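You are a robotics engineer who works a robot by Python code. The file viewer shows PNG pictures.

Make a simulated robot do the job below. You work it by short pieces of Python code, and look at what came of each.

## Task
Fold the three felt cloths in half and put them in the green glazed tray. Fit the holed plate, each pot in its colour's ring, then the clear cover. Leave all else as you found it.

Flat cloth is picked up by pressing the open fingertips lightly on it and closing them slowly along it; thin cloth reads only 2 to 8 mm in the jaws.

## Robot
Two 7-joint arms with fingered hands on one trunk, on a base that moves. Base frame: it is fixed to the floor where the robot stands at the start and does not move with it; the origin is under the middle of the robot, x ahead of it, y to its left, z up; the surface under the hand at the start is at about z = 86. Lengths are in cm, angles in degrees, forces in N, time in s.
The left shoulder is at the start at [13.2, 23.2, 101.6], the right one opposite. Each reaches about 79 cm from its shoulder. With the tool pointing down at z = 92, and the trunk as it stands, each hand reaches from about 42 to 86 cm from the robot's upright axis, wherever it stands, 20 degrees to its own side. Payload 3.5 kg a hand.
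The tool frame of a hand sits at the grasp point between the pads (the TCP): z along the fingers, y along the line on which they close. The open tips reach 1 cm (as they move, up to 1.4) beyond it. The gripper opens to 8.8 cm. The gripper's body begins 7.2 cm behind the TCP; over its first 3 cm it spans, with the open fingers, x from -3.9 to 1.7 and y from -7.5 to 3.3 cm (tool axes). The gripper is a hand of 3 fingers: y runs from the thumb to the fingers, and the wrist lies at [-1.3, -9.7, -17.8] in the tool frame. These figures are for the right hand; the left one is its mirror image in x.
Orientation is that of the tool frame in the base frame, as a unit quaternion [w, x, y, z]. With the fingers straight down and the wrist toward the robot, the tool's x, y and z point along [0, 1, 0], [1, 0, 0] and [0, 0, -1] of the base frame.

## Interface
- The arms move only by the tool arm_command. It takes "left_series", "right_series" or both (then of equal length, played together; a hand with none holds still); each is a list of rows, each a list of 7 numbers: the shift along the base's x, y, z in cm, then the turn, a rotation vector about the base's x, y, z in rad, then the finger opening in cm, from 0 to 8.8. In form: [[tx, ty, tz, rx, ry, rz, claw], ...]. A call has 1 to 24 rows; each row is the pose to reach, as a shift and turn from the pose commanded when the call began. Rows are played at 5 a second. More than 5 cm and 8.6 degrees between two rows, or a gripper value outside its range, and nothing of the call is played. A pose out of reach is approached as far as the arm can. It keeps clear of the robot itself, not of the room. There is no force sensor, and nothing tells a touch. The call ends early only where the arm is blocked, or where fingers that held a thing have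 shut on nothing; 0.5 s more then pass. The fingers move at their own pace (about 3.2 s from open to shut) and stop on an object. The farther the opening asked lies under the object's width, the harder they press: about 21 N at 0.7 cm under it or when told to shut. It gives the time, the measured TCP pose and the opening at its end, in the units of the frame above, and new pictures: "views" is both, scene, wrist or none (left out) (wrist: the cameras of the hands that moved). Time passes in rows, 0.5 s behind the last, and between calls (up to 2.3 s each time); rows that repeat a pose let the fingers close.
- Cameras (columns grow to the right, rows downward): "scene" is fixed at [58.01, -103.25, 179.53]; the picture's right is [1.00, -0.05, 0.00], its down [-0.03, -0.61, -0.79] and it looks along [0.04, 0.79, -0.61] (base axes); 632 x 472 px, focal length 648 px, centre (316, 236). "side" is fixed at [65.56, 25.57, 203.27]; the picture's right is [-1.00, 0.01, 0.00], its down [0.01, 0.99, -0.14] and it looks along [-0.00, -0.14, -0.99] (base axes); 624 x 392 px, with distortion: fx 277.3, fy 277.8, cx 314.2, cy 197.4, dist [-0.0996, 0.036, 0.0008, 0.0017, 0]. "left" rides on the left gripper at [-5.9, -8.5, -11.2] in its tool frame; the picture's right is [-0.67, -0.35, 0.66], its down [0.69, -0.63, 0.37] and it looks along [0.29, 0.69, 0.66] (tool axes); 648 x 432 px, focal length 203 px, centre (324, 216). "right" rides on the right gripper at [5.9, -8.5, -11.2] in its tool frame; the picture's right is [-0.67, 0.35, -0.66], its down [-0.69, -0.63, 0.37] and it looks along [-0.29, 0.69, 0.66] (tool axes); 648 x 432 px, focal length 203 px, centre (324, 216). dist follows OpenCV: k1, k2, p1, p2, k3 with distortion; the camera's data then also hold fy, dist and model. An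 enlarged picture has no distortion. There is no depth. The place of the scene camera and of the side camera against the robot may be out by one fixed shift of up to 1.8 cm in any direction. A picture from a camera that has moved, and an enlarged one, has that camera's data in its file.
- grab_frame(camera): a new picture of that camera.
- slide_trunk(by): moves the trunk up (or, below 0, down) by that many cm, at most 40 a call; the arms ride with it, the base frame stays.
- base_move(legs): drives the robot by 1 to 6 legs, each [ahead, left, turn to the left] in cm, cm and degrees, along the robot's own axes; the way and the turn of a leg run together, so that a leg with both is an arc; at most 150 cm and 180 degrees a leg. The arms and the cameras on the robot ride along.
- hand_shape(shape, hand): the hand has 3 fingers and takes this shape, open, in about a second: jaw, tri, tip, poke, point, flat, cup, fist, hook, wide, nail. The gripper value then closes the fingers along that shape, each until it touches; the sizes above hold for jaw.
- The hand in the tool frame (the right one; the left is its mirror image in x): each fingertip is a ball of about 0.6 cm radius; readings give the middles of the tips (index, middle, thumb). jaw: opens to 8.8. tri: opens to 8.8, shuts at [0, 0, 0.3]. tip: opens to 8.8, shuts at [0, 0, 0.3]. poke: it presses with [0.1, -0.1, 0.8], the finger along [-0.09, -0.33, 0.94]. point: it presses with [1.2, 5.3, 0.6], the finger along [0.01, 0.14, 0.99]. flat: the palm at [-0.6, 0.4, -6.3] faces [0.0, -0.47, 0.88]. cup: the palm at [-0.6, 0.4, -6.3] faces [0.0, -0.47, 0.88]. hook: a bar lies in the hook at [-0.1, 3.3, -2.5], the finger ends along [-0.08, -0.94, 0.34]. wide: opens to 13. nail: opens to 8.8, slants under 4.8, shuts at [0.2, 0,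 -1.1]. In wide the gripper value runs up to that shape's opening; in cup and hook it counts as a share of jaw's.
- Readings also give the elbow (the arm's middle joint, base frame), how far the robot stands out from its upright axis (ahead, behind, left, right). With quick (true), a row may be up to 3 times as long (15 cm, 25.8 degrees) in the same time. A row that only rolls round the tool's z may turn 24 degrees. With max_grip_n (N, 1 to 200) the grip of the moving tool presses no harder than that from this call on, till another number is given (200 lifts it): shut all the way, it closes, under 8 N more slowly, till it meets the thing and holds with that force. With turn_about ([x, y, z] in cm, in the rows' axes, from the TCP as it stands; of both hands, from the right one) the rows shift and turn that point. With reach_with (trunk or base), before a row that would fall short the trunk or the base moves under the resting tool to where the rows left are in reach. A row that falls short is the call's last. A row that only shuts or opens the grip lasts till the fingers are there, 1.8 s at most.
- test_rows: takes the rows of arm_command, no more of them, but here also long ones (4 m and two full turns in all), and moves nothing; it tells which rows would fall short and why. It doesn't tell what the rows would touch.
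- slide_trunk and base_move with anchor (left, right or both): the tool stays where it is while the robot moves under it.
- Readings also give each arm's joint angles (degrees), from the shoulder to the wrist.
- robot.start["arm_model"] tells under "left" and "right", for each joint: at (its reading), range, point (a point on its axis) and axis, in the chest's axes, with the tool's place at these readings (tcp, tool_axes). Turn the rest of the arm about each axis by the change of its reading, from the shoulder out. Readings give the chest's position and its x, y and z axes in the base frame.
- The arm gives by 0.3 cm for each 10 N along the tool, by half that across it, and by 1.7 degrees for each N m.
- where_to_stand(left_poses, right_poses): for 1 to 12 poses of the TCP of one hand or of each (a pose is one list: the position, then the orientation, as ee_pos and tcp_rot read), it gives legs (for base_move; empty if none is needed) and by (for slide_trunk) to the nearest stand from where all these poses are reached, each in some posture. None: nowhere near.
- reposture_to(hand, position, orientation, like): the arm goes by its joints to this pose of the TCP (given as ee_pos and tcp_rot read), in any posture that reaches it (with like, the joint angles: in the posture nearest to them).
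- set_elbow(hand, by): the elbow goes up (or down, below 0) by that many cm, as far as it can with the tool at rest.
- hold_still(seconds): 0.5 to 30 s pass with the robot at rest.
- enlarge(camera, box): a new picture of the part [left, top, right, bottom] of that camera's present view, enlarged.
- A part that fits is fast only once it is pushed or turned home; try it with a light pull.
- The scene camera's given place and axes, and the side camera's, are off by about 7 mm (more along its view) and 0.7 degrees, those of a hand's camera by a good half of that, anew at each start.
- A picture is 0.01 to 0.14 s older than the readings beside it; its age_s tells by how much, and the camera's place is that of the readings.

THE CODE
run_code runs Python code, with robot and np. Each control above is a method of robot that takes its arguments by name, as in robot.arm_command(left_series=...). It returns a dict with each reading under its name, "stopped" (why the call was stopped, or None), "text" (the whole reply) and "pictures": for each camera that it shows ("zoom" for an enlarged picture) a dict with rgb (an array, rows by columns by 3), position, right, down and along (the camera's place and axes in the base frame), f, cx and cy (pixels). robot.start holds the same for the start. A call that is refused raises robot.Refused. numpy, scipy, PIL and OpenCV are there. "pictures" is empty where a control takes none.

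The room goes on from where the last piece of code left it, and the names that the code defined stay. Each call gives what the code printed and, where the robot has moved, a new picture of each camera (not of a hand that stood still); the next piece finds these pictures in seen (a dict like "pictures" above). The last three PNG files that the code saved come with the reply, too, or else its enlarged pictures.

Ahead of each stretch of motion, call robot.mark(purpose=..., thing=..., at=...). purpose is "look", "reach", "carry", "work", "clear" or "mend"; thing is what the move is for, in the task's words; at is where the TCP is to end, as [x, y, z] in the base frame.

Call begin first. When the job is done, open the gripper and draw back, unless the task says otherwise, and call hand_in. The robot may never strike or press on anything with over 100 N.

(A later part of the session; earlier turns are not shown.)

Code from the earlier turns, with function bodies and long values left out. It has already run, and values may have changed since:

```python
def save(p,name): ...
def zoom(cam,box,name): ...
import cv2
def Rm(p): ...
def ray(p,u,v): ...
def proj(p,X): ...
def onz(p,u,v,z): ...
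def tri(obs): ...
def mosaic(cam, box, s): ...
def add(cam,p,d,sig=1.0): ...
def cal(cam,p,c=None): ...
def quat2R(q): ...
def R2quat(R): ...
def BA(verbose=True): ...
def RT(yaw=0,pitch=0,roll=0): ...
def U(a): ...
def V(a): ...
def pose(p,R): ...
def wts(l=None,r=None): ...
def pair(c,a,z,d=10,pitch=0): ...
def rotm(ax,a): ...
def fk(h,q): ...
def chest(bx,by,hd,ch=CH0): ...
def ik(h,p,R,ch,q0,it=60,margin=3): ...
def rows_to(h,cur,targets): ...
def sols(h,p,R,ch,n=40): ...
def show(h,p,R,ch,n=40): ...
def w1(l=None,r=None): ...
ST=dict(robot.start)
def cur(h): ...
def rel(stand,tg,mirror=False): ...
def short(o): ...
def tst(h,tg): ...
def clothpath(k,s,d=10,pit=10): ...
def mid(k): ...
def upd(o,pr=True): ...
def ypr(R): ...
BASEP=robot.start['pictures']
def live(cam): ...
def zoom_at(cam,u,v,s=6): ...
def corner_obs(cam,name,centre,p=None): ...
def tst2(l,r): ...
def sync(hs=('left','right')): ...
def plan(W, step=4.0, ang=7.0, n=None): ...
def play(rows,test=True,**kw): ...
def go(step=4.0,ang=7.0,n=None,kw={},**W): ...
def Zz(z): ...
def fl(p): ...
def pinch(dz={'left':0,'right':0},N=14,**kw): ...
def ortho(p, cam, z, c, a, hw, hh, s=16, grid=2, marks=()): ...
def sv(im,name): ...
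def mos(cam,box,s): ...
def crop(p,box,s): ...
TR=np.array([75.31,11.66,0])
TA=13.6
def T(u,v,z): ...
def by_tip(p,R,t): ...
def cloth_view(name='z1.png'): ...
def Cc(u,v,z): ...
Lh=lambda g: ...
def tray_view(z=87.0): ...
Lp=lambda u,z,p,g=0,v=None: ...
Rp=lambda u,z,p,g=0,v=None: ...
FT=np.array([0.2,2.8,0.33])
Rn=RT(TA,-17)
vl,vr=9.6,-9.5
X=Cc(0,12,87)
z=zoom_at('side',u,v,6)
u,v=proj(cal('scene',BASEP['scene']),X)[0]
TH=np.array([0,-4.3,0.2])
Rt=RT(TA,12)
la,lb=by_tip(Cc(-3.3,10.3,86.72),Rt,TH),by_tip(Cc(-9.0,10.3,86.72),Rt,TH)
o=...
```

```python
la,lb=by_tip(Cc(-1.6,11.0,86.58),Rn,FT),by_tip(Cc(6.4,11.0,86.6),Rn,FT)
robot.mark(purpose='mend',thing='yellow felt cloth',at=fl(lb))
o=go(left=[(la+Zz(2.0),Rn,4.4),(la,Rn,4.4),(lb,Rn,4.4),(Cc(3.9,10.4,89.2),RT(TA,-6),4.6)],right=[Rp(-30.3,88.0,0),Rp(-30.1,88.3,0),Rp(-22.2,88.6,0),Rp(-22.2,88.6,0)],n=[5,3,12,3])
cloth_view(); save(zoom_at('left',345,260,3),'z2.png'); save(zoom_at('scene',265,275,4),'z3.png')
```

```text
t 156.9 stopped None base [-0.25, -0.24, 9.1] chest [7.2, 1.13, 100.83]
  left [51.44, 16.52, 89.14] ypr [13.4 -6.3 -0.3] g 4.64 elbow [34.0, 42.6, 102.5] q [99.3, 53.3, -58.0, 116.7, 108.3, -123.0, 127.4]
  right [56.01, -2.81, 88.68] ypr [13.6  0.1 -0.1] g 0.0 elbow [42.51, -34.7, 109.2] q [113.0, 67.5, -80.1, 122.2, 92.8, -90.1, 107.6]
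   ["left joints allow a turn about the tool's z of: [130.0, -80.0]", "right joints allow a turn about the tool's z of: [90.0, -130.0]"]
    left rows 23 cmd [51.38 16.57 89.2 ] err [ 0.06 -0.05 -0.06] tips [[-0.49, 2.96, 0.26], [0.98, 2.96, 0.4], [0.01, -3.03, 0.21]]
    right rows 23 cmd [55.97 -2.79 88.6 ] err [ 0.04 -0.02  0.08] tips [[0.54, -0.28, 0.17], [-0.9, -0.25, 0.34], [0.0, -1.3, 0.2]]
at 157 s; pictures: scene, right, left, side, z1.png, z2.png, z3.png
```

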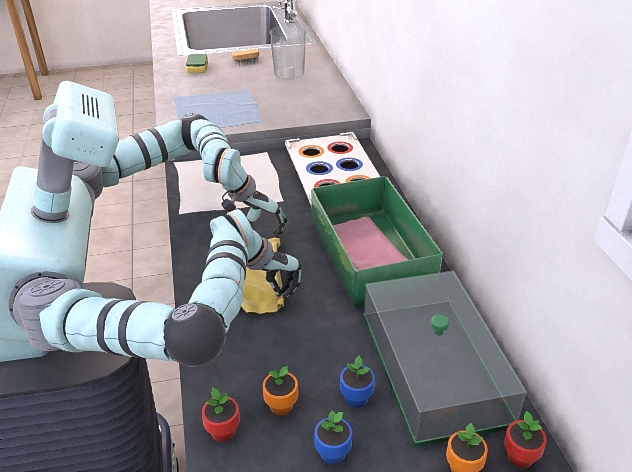

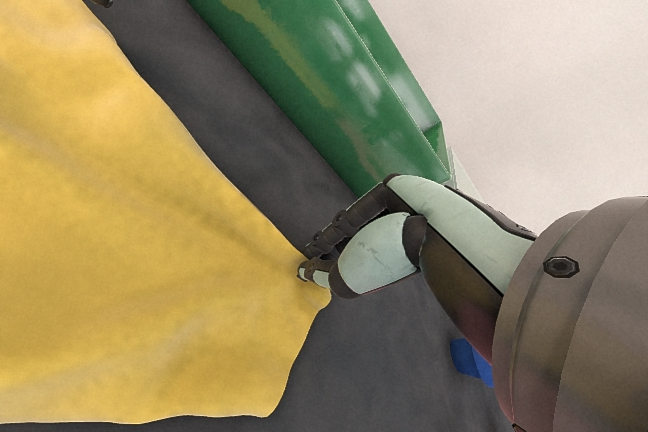

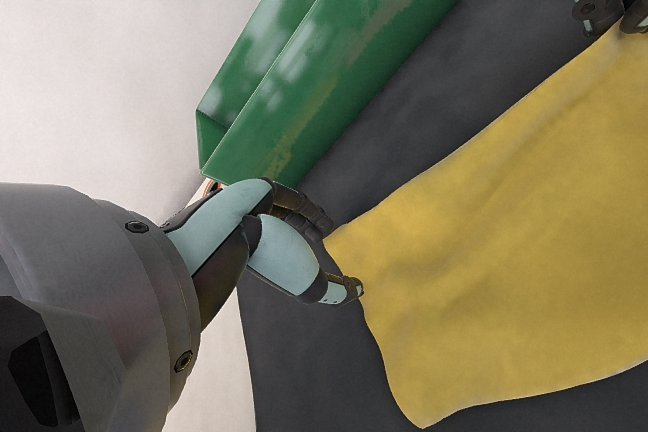

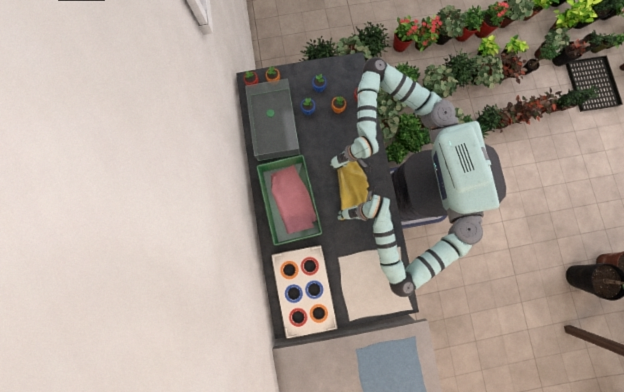

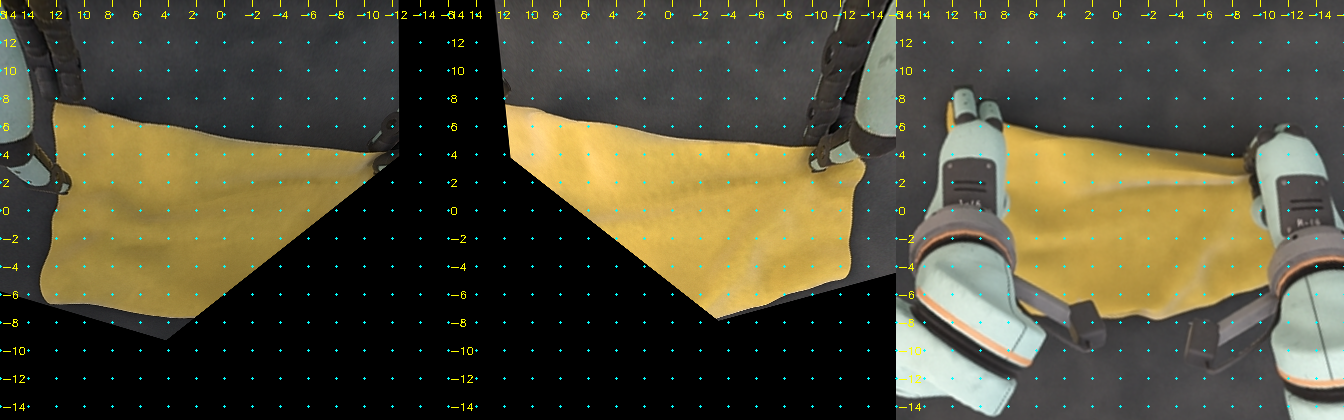

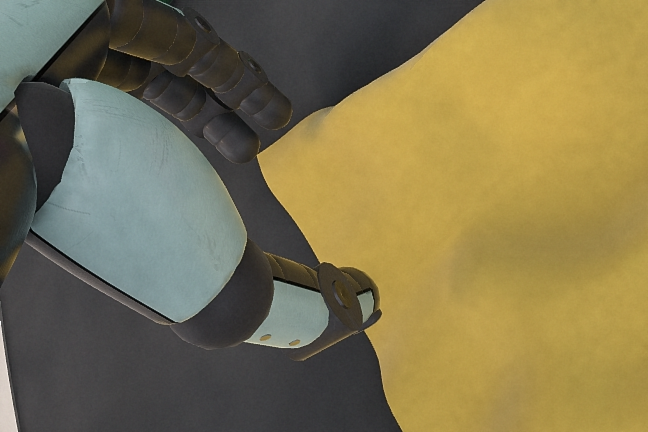

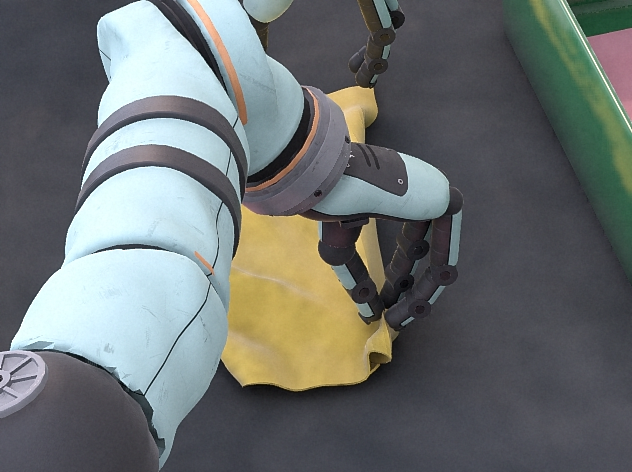

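```python
robot.mark(purpose='reach',thing='yellow felt cloth',at=fl(Cc(5.6,9.6,87)))
o=go(left=[(Cc(5.6,9.6,88.3),RT(TA,3),2.5),(Cc(5.6,9.6,86.82),RT(TA,3),2.5)],n=[5,4])
if o and not o['stopped']:
    robot.mark(purpose='work',thing='yellow felt cloth',at=fl(Cc(6.7,9.6,87)))
    o=go(left=[(Cc(6.7,9.6,86.68),RT(TA,3),0),(Cc(6.7,9.6,86.68),RT(TA,3),0)],n=[10,2],kw=dict(test=False))
save(zoom_at('left',335,255,4),'z2.png'); save(zoom_at('scene',275,243,6),'z3.png'); cloth_view()
```

```text
t 159.1 stopped None base [-0.26, -0.25, 9.1] chest [7.08, 1.08, 100.86]
  left [53.23, 16.15, 87.08] ypr [13.5  2.7 -0.2] g 2.48 elbow [34.3, 42.2, 100.2] q [95.4, 51.0, -59.9, 119.0, 93.8, -121.9, 128.6]
  right [55.95, -2.83, 88.65] ypr [13.6  0.2 -0. ] g 0.0 elbow [42.51, -34.7, 109.2] q [112.9, 67.4, -80.2, 122.1, 92.6, -90.0, 107.6]
   ["left joints allow a turn about the tool's z of: [150.0, -80.0]"]
    left rows 9 cmd [53.22 16.19 86.82] err [ 0.01 -0.04  0.26] tips [[-0.51, 1.84, 0.24], [0.88, 1.85, 0.29], [0.01, -1.79, 0.19]]
t 162.1 stopped None base [-0.26, -0.24, 9.1] chest [7.07, 1.13, 100.84]
  left [54.31, 16.46, 86.87] ypr [13.5  2.8 -0.1] g 0.32 elbow [34.3, 42.1, 99.7] q [94.6, 50.4, -59.3, 116.8, 91.8, -120.5, 125.8]
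  right [55.96, -2.78, 88.67] ypr [13.6  0.1 -0.1] g 0.0 elbow [42.51, -34.7, 109.2] q [112.9, 67.4, -80.1, 122.1, 92.6, -90.0, 107.6]
   ["left joints allow a turn about the tool's z of: [150.0, -80.0]"]
    left rows 12 cmd [54.29 16.45 86.68] err [0.02 0.01 0.19] tips [[-0.8, 0.58, 0.31], [0.97, 0.4, 0.12], [-0.14, -0.16, 0.02]]
at 162 s; pictures: scene, left, side, z2.png, z3.png, z1.png
```

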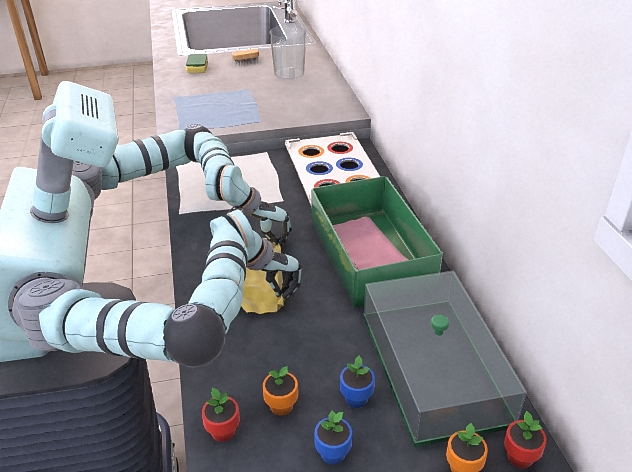

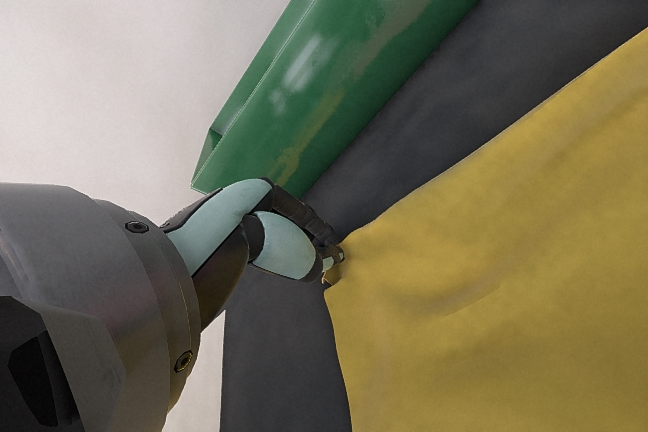

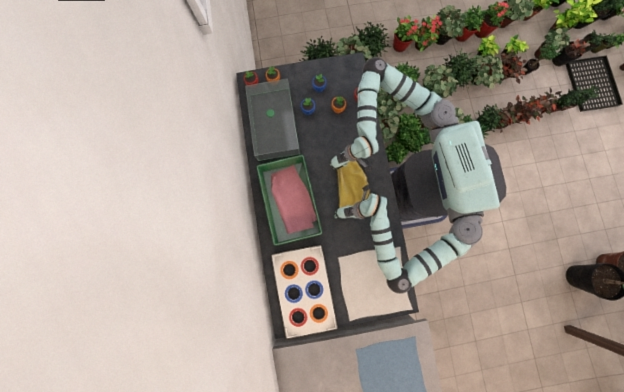

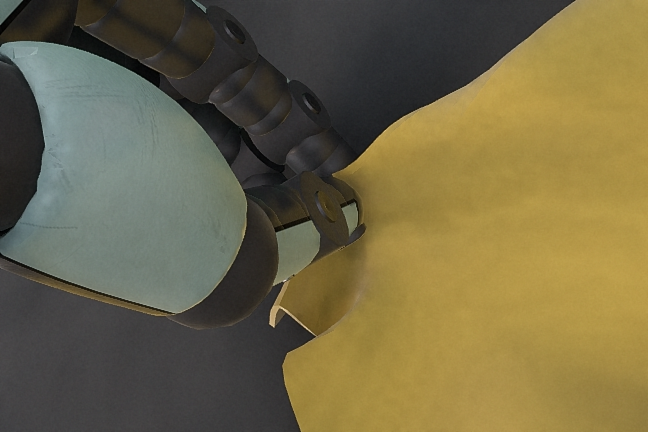

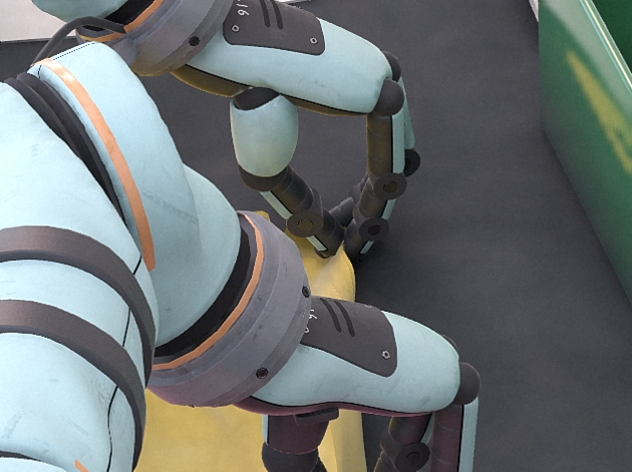

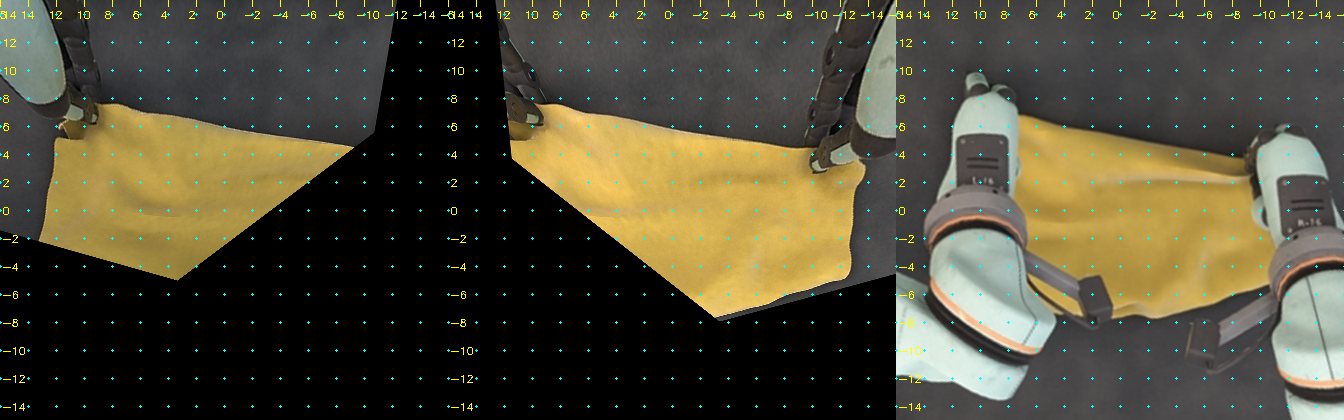

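```python
robot.mark(purpose='carry',thing='yellow felt cloth',at=fl(T(-17,vl,116)))
o=go(left=[Lp(-19.5,90.5,3),Lp(-20.3,99,9)],right=[Rp(-22,90.5,2),Rp(-20.5,97,9)],n=[3,4],kw=dict(test=False))
if o and not o['stopped'] and ST['left_fingertips'][2][1]<ST['left_fingertips'][0][1]:
    o=go(left=[Lp(-19.5,108,17),Lp(-17,116,26)],right=[Rp(-19,106,17),Rp(-16.5,114,26)],n=[3,3],kw=dict(test=False))
save(zoom_at('scene',295,215,2.5),'z3.png')
```

```text
t 164.2 stopped None base [-0.26, -0.25, 9.1] chest [7.14, 1.1, 100.9]
  left [53.42, 16.17, 98.94] ypr [13.4  8.6 -0.1] g 0.11 elbow [33.9, 41.5, 108.1] q [110.7, 54.2, -57.2, 116.4, 107.7, -128.2, 129.9]
  right [57.67, -2.46, 97.05] ypr [13.5  8.9 -0.2] g 0.0 elbow [41.2, -35.0, 112.3] q [120.1, 69.5, -76.1, 120.5, 95.4, -93.4, 106.0]
   ["left joints allow a turn about the tool's z of: [130.0, -80.0]", "right joints allow a turn about the tool's z of: [90.0, -120.0]"]
    left rows 7 cmd [53.32 16.22 99.  ] err [ 0.1  -0.05 -0.06] tips [[-0.4, 0.67, 0.38], [0.99, 0.32, 0.07], [0.01, -0.09, 0.04]]
    right rows 7 cmd [57.62 -2.39 97.  ] err [ 0.05 -0.07  0.05] tips [[0.54, -0.28, 0.17], [-0.9, -0.25, 0.34], [0.07, -1.41, 0.2]]
t 166.5 stopped None base [-0.26, -0.25, 9.1] chest [7.2, 1.12, 100.84]
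  left [56.51, 16.97, 115.97] ypr [13.6 25.7 -0.1] g 0.04 elbow [33.3, 38.6, 114.2] q [124.1, 51.6, -49.8, 102.0, 102.9, -133.4, 117.5]
  right [61.58, -1.44, 114.0] ypr [13.6 25.7 -0.1] g 0.0 elbow [39.7, -33.2, 117.0] q [132.5, 67.6, -70.0, 105.9, 95.1, -95.6, 95.6]
   ["left joints allow a turn about the tool's z of: [130.0, -70.0]", "right joints allow a turn about the tool's z of: [90.0, -120.0]"]
    left rows 6 cmd [ 56.53  16.99 116.  ] err [-0.02 -0.02 -0.03] tips [[-0.42, 0.59, 0.31], [0.99, 0.32, 0.07], [-0.11, -0.15, 0.1]]
    right rows 6 cmd [ 61.51  -1.45 114.  ] err [0.07 0.01 0.  ] tips [[0.54, -0.28, 0.17], [-0.9, -0.25, 0.34], [0.07, -1.41, 0.2]]
at 167 s; pictures: scene, right, left, side, z3.png
```

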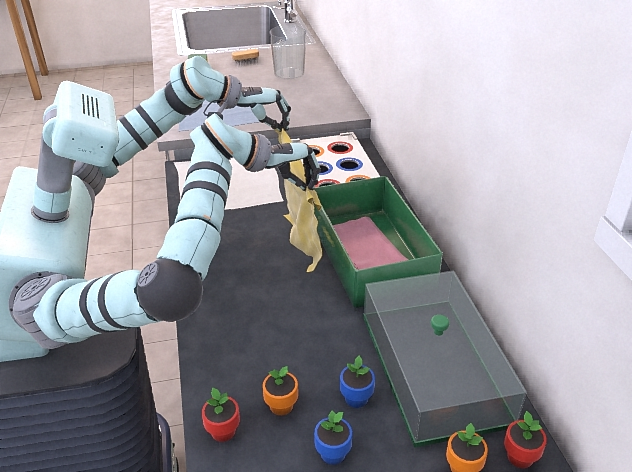

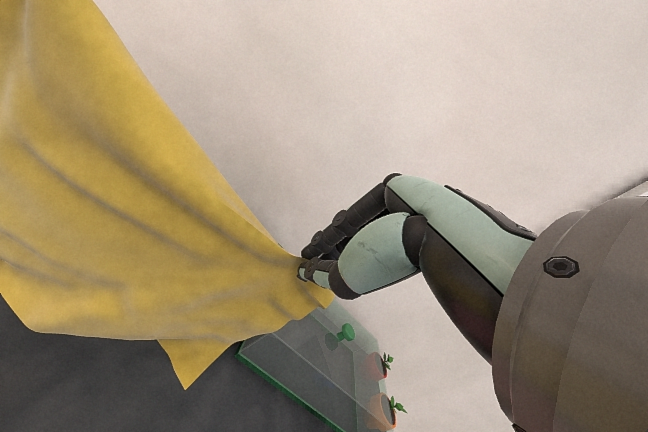

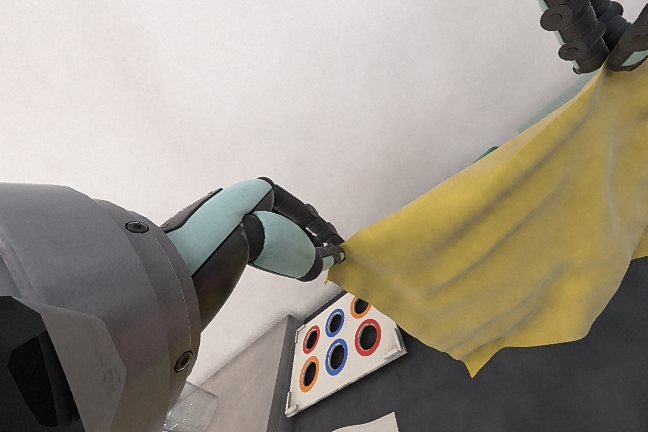

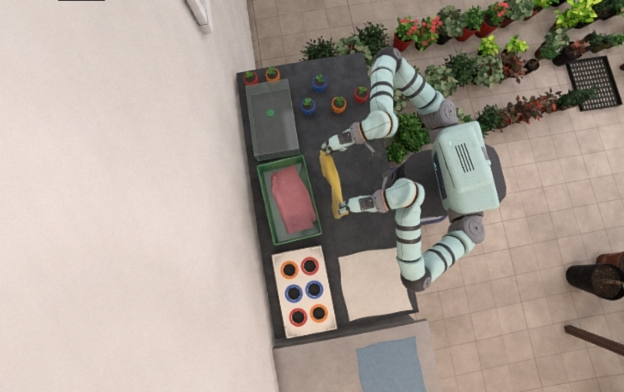

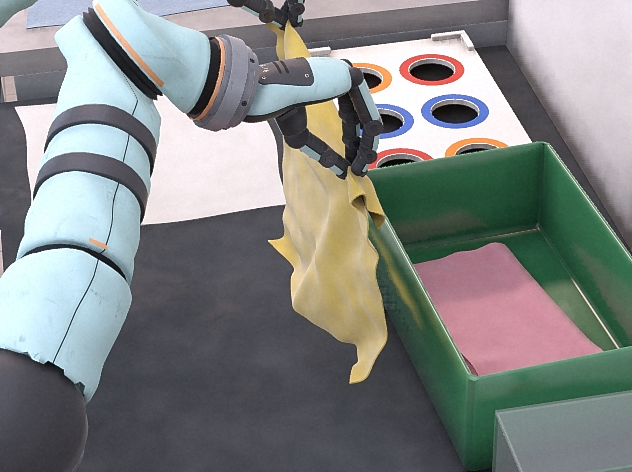

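```python
sc,rr,ll,sd=[cal(k,seen[k]) for k in('scene','right','left','side')]
def tf(X): d=X-TR; return np.array([d@U(TA),d@V(TA),d[2]])
for n,ob in dict(R=[(rr,185,390),(sc,308,272)],L=[(ll,472,378),(sc,283,216)],mid=[(rr,36,332),(sc,293,243)]).items():
    X,e=tri(ob); print(n,tf(X),e)
print(tf(cur('left')[0]),tf(cur('right')[0]))
for pit in(35,45):
    print(pit,tst2([Lp(-8,121,pit),Lp(2,119,pit),Lp(7.5,113,pit+3),Lp(-6,101,15)],[Rp(-8,119,pit),Rp(2,117,pit),Rp(7.5,111,pit+3),Rp(-6,99,12)]))
```

```text
R [-18.11 -11.84  94.5 ] [0.11 0.11]
L [-17.18  11.61  92.42] [0.16 0.16]
mid [-18.05   0.69  92.55] [0.23 0.23]
[-17.02   9.58 115.97] [-16.43  -9.5  114.  ]
35 every row is in reach
45 every row is in reach
at 169 s; pictures: scene, side
```

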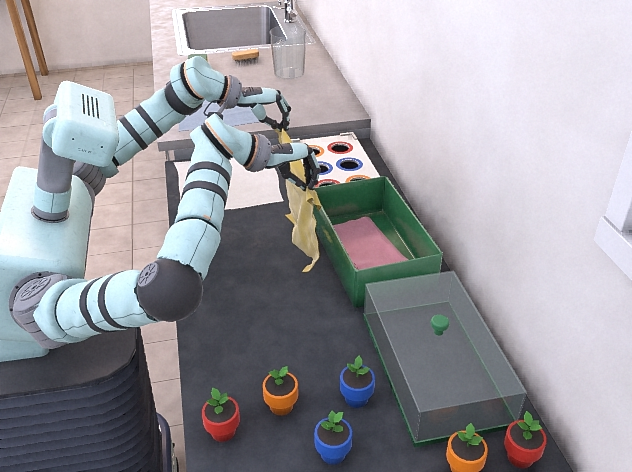

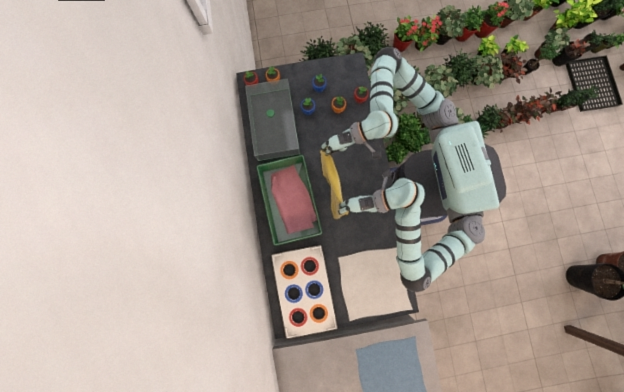

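```python
robot.mark(purpose='work',thing='yellow felt cloth',at=fl(T(-5.5,vl,99.6)))
vl,vr=9.65,-9.45
o=go(left=[Lp(-11,120.6,33),Lp(0,120,38),Lp(7.6,114.3,42),Lp(8.2,110.8,42),Lp(4.5,108.7,36),Lp(-1,104.1,26),Lp(-5.5,99.6,14)],
     right=[Rp(-10.5,119.3,33),Rp(0.5,118.7,38),Rp(8.1,113,42),Rp(8.7,109.3,42),Rp(5,106.7,36),Rp(-0.5,101.9,25),Rp(-5,97.4,11)],n=[3,3,4,3,3,3,3])
tray_view(87.1)
```

```text
t 173.6 stopped None base [-0.26, -0.24, 9.1] chest [7.26, 1.15, 100.89]
  left [67.65, 19.77, 99.56] ypr [13.6 13.8  0.2] g 0.0 elbow [36.7, 37.8, 103.1] q [102.9, 42.8, -47.8, 86.3, 78.5, -111.4, 94.9]
  right [72.72, 1.32, 97.39] ypr [13.4 11.   0. ] g 0.0 elbow [45.4, -27.3, 108.6] q [113.9, 52.1, -71.8, 81.6, 86.2, -81.8, 79.5]
   ["left joints allow a turn about the tool's z of: [110.0, -60.0]", "right joints allow a turn about the tool's z of: [80.0, -80.0]"]
    left rows 22 cmd [67.7  19.75 99.6 ] err [-0.05  0.02 -0.04] tips [[-0.42, 0.59, 0.31], [0.99, 0.32, 0.07], [-0.08, -0.09, 0.0]]
    right rows 22 cmd [72.67  1.3  97.4 ] err [ 0.05  0.02 -0.01] tips [[0.54, -0.28, 0.17], [-0.9, -0.25, 0.34], [-0.06, -1.23, 0.09]]
at 174 s; pictures: scene, right, left, side, z1.png, z2.png
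```

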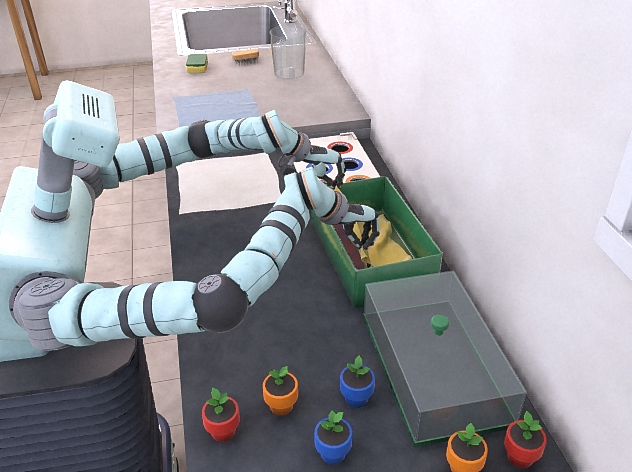

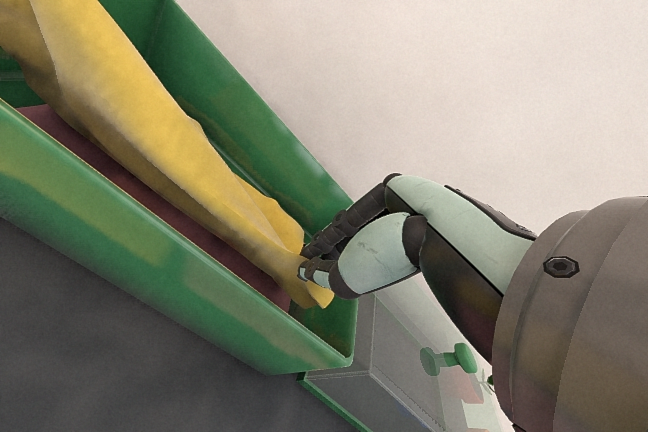

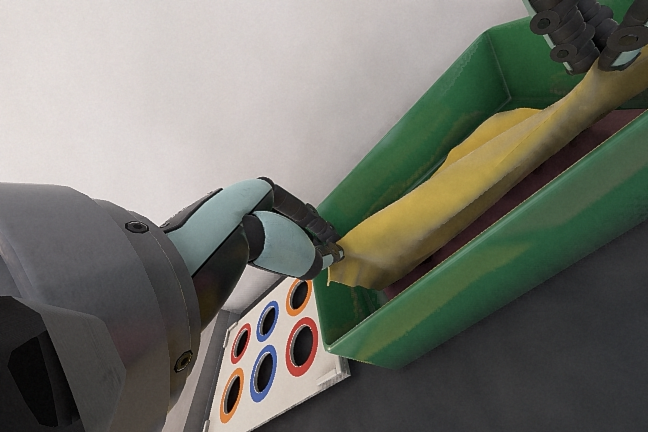

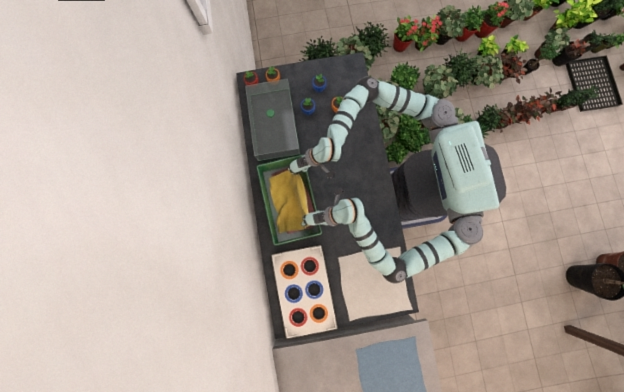

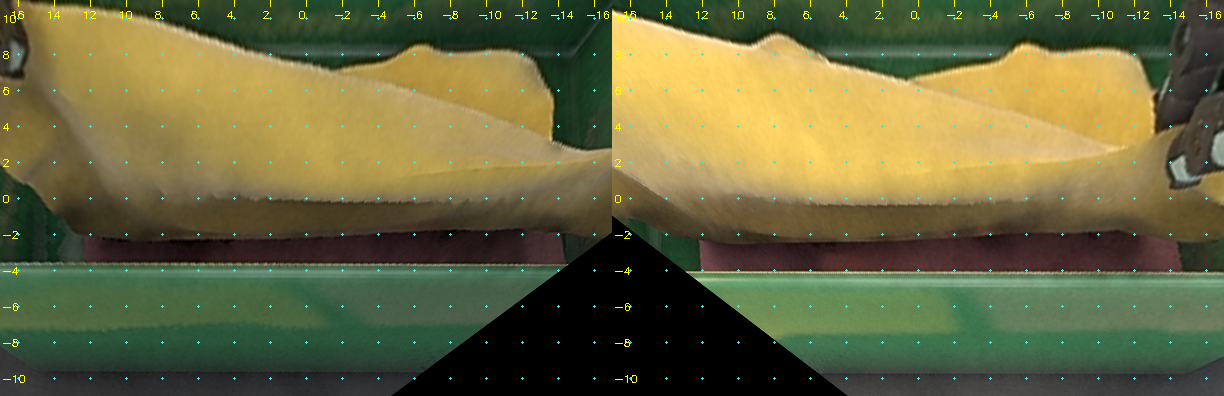

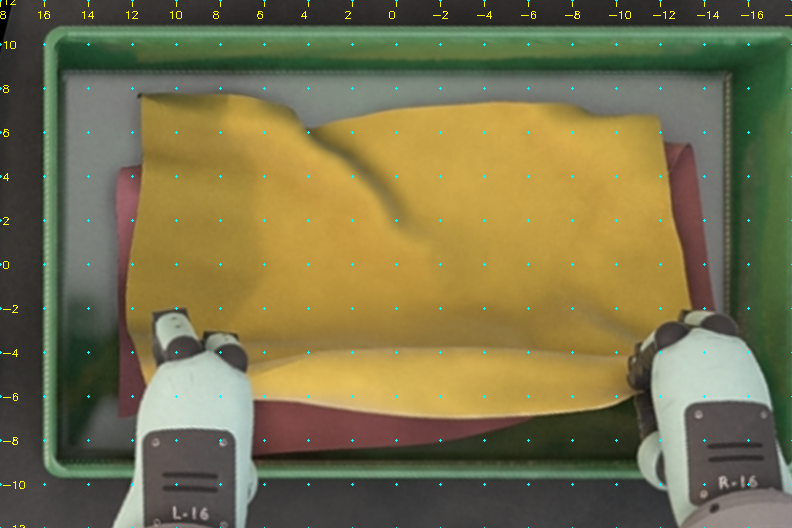

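```python
robot.mark(purpose='work',thing='yellow felt cloth',at=fl(T(5.5,vl,89)))
o=go(left=[Lp(-1,98,14),Lp(3.5,94.5,15),Lp(6.1,91.3,14),Lp(5.5,89.0,11)],right=[Rp(-1,95.8,11),Rp(3,93.9,11),Rp(5.7,92,11),Rp(3.0,89.3,6)],n=[3,3,3,4],kw=dict(test=False))
tray_view(87.4); save(zoom_at('scene',385,240,5),'z3.png')
```

```text
t 178.6 stopped None base [-0.26, -0.25, 9.1] chest [7.34, 1.16, 100.79]
  left [78.53, 22.39, 88.97] ypr [13.5 10.6  0.3] g 0.0 elbow [39.0, 31.0, 99.9] q [101.7, 28.2, -50.4, 46.7, 61.2, -78.6, 66.4]
  right [80.5, 3.18, 89.36] ypr [13.5  6.  -0.2] g 0.0 elbow [46.8, -18.8, 103.8] q [109.1, 34.0, -70.4, 46.3, 84.7, -69.8, 56.4]
   ["left joints allow a turn about the tool's z of: [40.0, -30.0]", "right joints allow a turn about the tool's z of: [30.0, -30.0]"]
    left rows 13 cmd [78.39 22.33 89.  ] err [ 0.14  0.06 -0.03] tips [[-0.51, 0.7, 0.34], [0.99, 0.32, 0.07], [-0.08, -0.09, 0.0]]
    right rows 13 cmd [80.45  3.18 89.3 ] err [ 0.05 -0.    0.06] tips [[0.54, -0.28, 0.17], [-0.9, -0.25, 0.34], [-0.06, -1.23, 0.09]]
at 179 s; pictures: scene, right, left, side, z1.png, z2.png, z3.png
```

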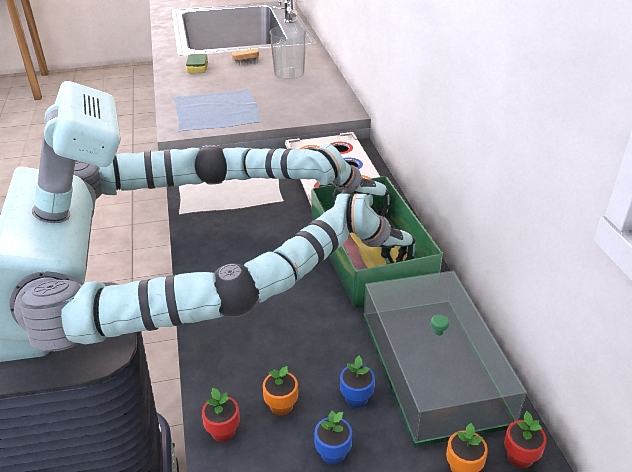

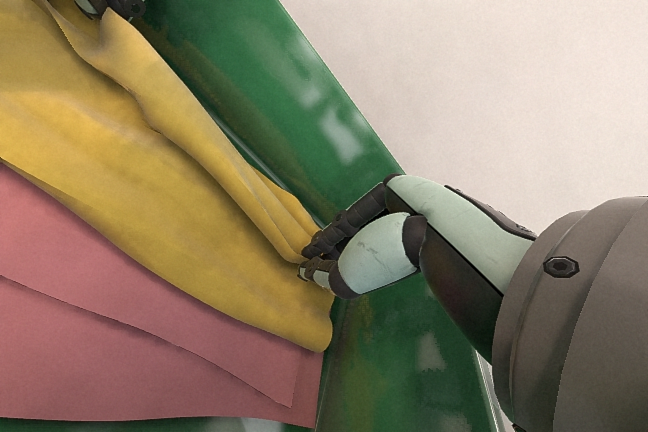

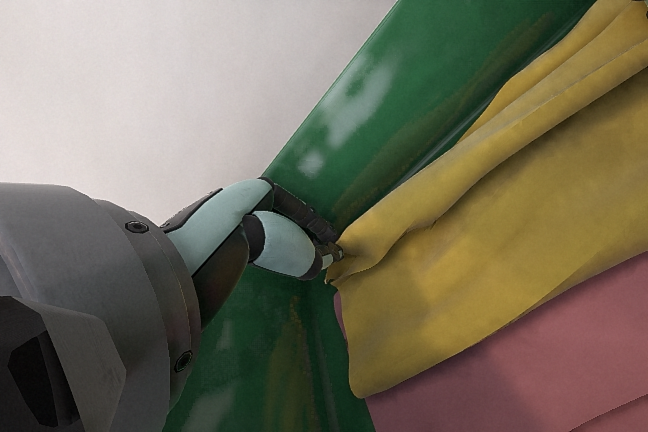

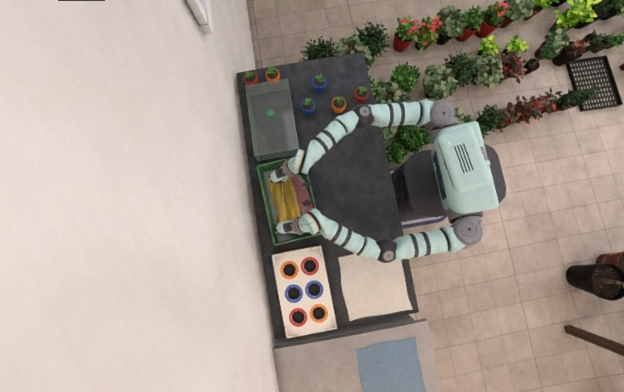

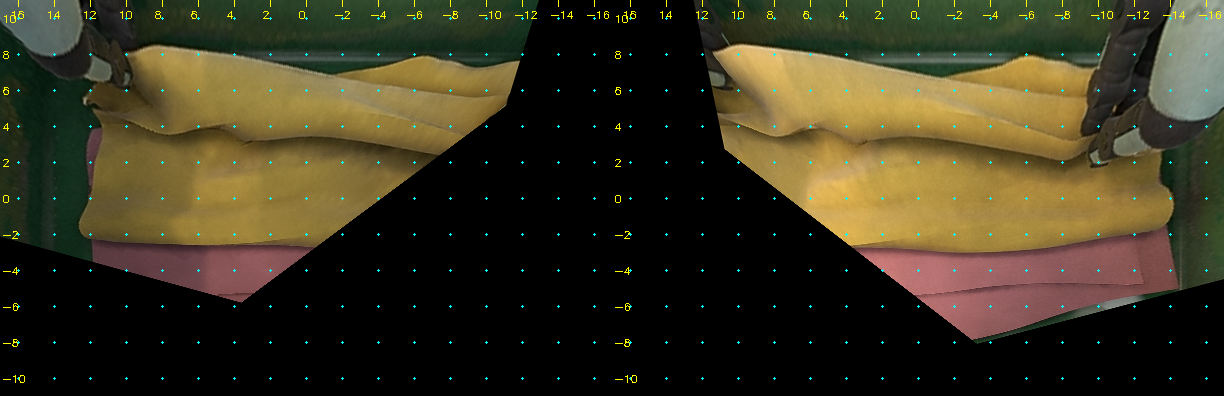

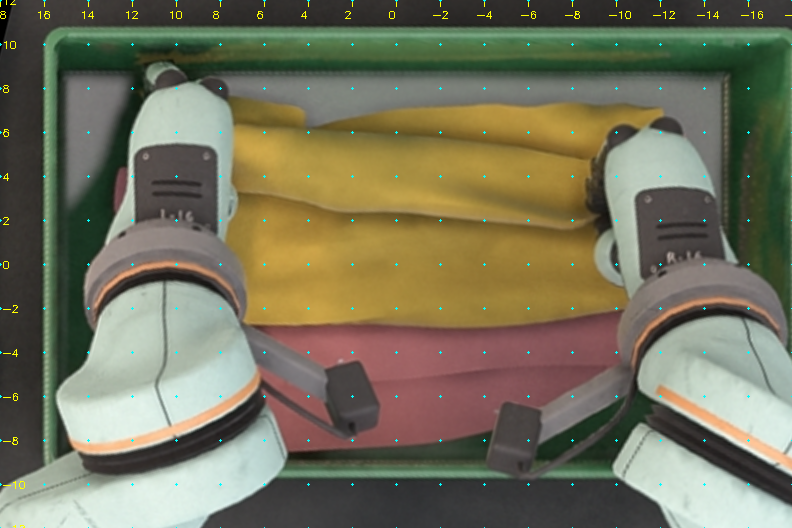

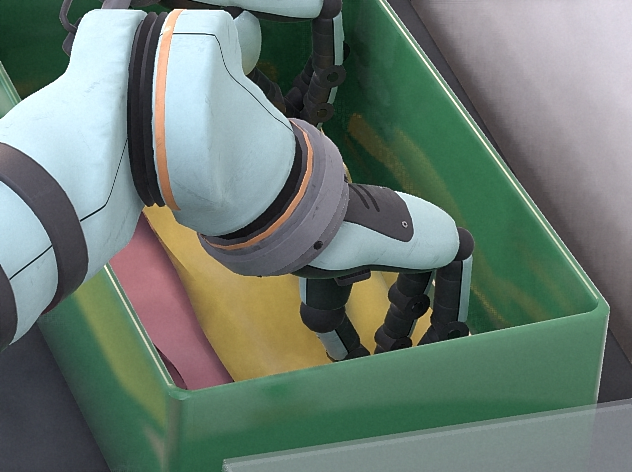

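```python
robot.mark(purpose='mend',thing='yellow felt cloth',at=fl(T(-7.5,vl,97.2)))
o=go(left=[Lp(3,96,12),Lp(-1.5,100.5,12),Lp(-6,99.3,8),Lp(-8.0,97.6,2),Lp(-6.5,96.2,0)],right=[Rp(1.5,95,8),Rp(-1.5,98.2,8),Rp(-5.3,97,3),Rp(-6.3,95.4,-5),Rp(-5.6,94.0,-6)],n=[4,3,3,3,2])
tray_view(87.2)
```

```text
t 182.0 stopped None base [-0.26, -0.25, 9.1] chest [7.37, 1.17, 100.71]
  left [66.74, 19.58, 96.13] ypr [13.6 -0.2  0.1] g 0.0 elbow [37.4, 36.4, 102.5] q [103.2, 39.8, -46.7, 77.8, 91.0, -117.4, 93.8]
  right [72.09, 1.09, 94.01] ypr [13.5 -6.  -0.4] g 0.0 elbow [46.2, -23.8, 107.8] q [114.5, 45.2, -71.6, 66.2, 104.2, -92.0, 70.6]
   ["left joints allow a turn about the tool's z of: [90.0, -70.0]", "right joints allow a turn about the tool's z of: [60.0, -60.0]"]
    left rows 15 cmd [66.72 19.51 96.2 ] err [ 0.02  0.07 -0.07] tips [[-0.57, 0.66, 0.43], [0.99, 0.32, 0.07], [-0.08, -0.09, 0.0]]
    right rows 15 cmd [72.09  1.16 94.  ] err [ 0.   -0.07  0.01] tips [[0.54, -0.28, 0.17], [-0.9, -0.25, 0.34], [-0.06, -1.23, 0.09]]
at 182 s; pictures: scene, right, left, side, z1.png, z2.png
```

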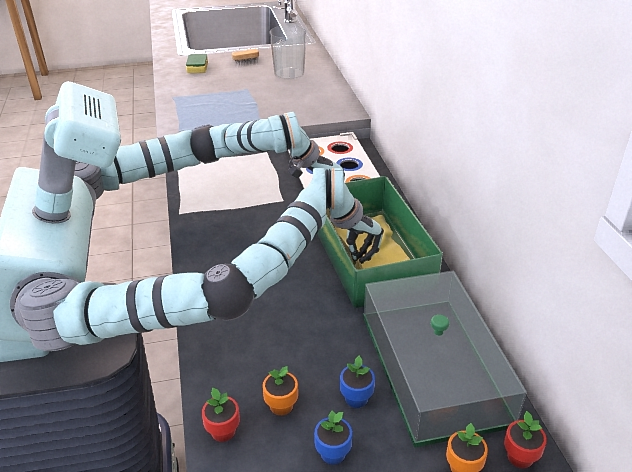

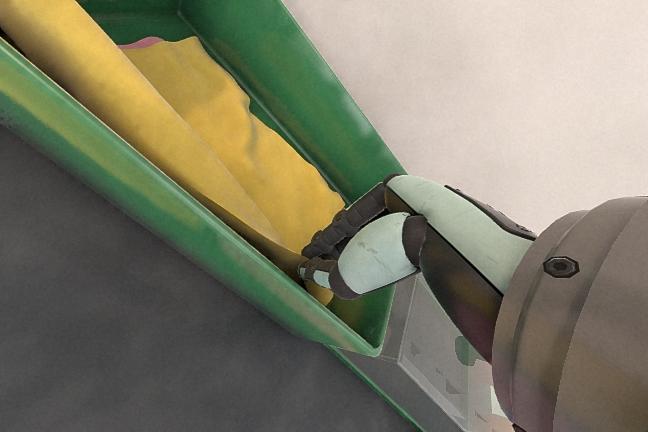

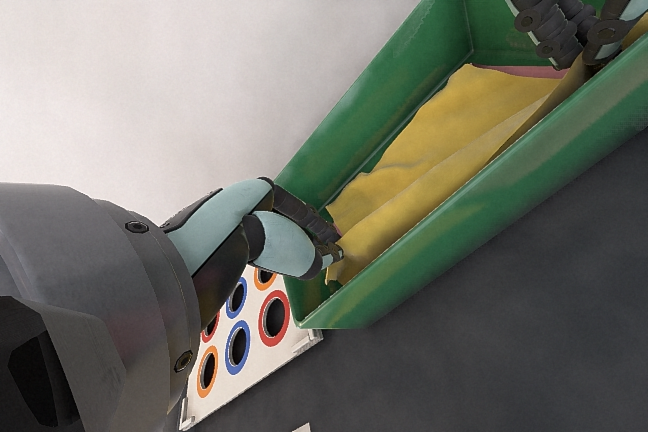

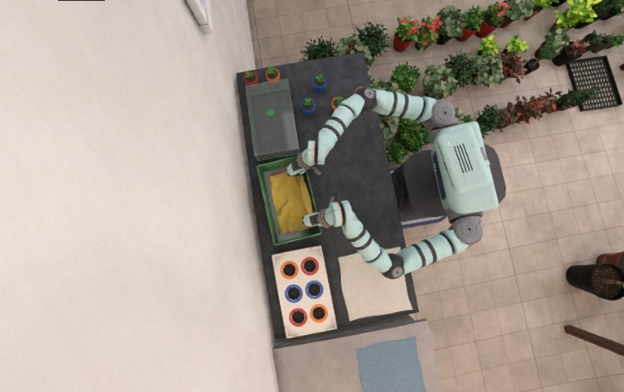

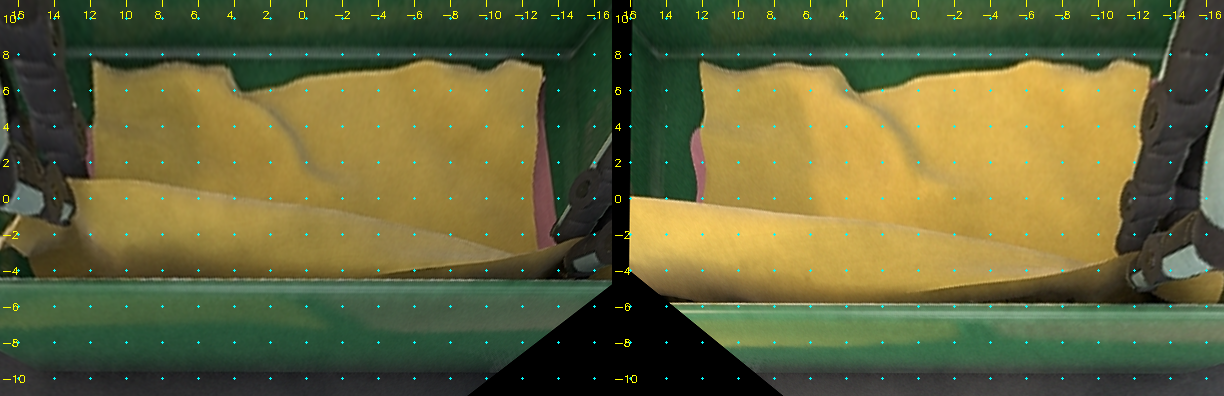

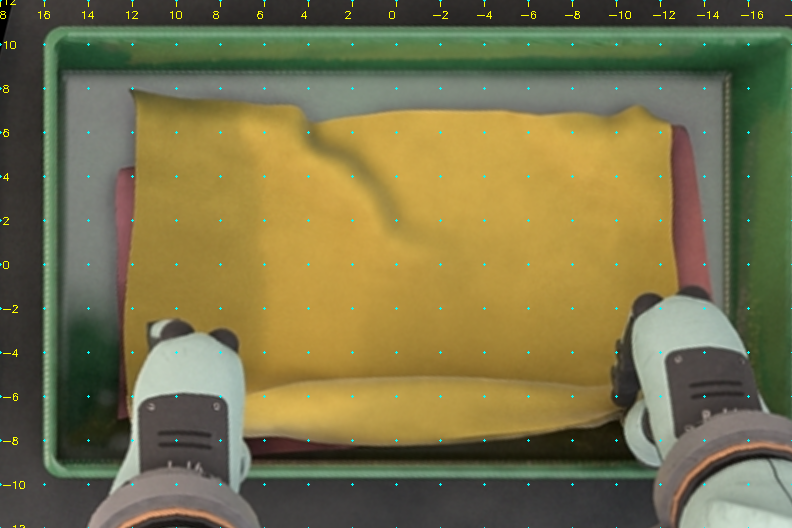

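```python
robot.mark(purpose='work',thing='yellow felt cloth',at=fl(T(5.7,vl,89)))
o=go(left=[Lp(-2.5,94.6,4),Lp(2,92.6,9),Lp(6.1,91.2,14),Lp(5.7,89.0,12)],right=[Rp(-2.5,93.2,-1),Rp(1.2,92.6,5),Rp(5.0,92.1,9),Rp(3.3,89.2,6)],n=[3,3,4,4],kw=dict(test=False))
tray_view(87.4)
```

```text
t 185.4 stopped None base [-0.26, -0.24, 9.1] chest [7.32, 1.15, 100.82]
  left [78.71, 22.41, 88.94] ypr [13.6 11.5  0. ] g 0.0 elbow [38.9, 31.1, 99.7] q [101.1, 28.3, -50.0, 47.2, 59.8, -77.7, 66.7]
  right [80.84, 3.25, 89.24] ypr [13.6  6.1 -0.2] g 0.0 elbow [46.7, -18.3, 104.0] q [109.9, 33.3, -72.3, 44.3, 86.0, -68.0, 54.9]
   ["left joints allow a turn about the tool's z of: [50.0, -30.0]", "right joints allow a turn about the tool's z of: [30.0, -30.0]"]
    left rows 14 cmd [78.58 22.38 89.  ] err [ 0.13  0.03 -0.06] tips [[-0.57, 0.66, 0.43], [1.01, 0.17, 0.06], [-0.08, -0.09, 0.0]]
    right rows 14 cmd [80.74  3.25 89.2 ] err [ 0.1  -0.    0.04] tips [[0.54, -0.28, 0.17], [-0.92, -0.43, 0.32], [-0.06, -1.23, 0.09]]
at 185 s; pictures: scene, right, left, side, z1.png, z2.png
```

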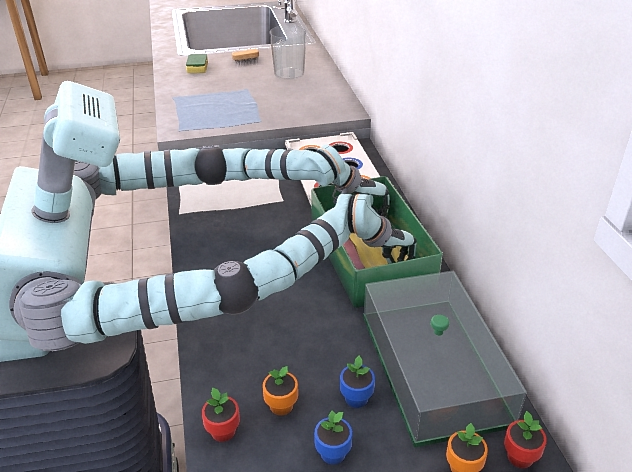

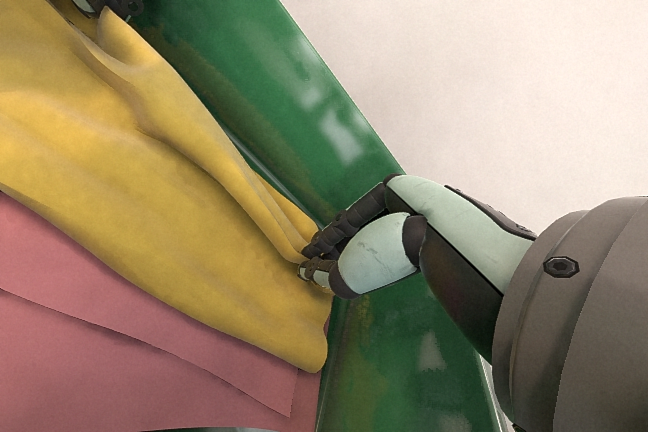

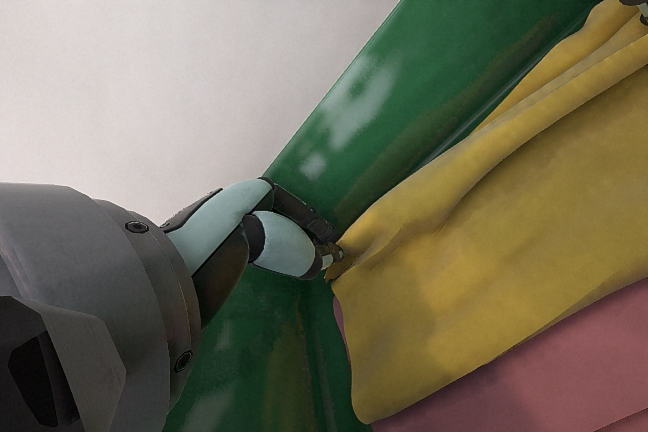

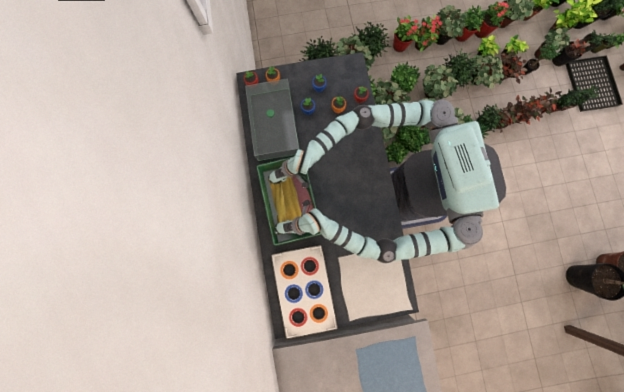

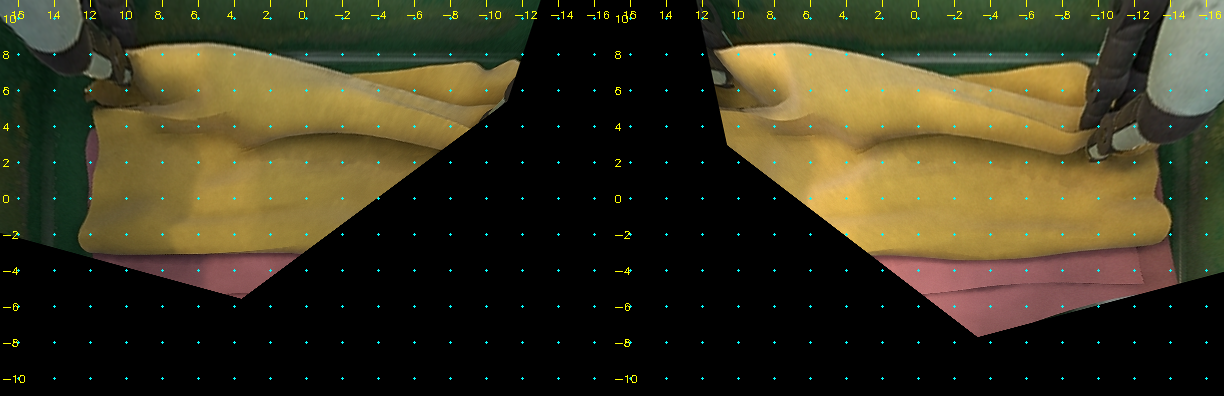

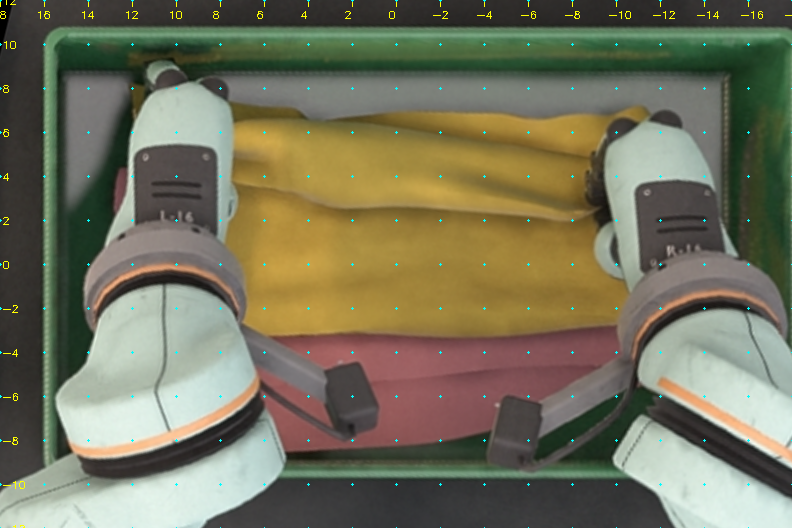

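```python
robot.mark(purpose='clear',thing='yellow felt cloth',at=fl(T(0,vl,96)))
o=go(left=[Lp(4.8,89.2,10,2.2),Lp(3,93,7,2.8),Lp(-1,98,4,3.2,11)],right=[Rp(2.8,89.4,5,2.2),Rp(2,93,5,2.8),Rp(-1,98,4,3.2,-11)],n=[5,3,2])
tray_view(87.4); save(zoom_at('scene',378,240,5),'z3.png')
```

```text
t 188.5 stopped None base [-0.26, -0.25, 9.1] chest [7.32, 1.15, 100.82]
  left [71.78, 22.09, 98.01] ypr [13.5  3.9  0.3] g 2.99 elbow [38.0, 34.4, 103.7] q [106.0, 36.4, -45.3, 63.1, 80.7, -106.4, 78.5]
  right [76.96, 0.68, 98.09] ypr [13.7  3.9 -0.1] g 3.17 elbow [46.1, -22.6, 108.5] q [115.6, 43.2, -68.7, 57.6, 95.1, -83.9, 62.0]
   ["left joints allow a turn about the tool's z of: [70.0, -50.0]", "right joints allow a turn about the tool's z of: [50.0, -50.0]"]
    left rows 10 cmd [71.75 22.12 98.  ] err [ 0.03 -0.03  0.01] tips [[-0.48, 2.24, 0.21], [0.94, 2.18, 0.41], [0.05, -2.26, 0.35]]
    right rows 10 cmd [76.92  0.73 98.  ] err [ 0.04 -0.05  0.09] tips [[0.55, 2.18, 0.2], [-0.95, 2.28, 0.3], [-0.02, -2.28, 0.16]]
at 188 s; pictures: scene, right, left, side, z1.png, z2.png, z3.png
```

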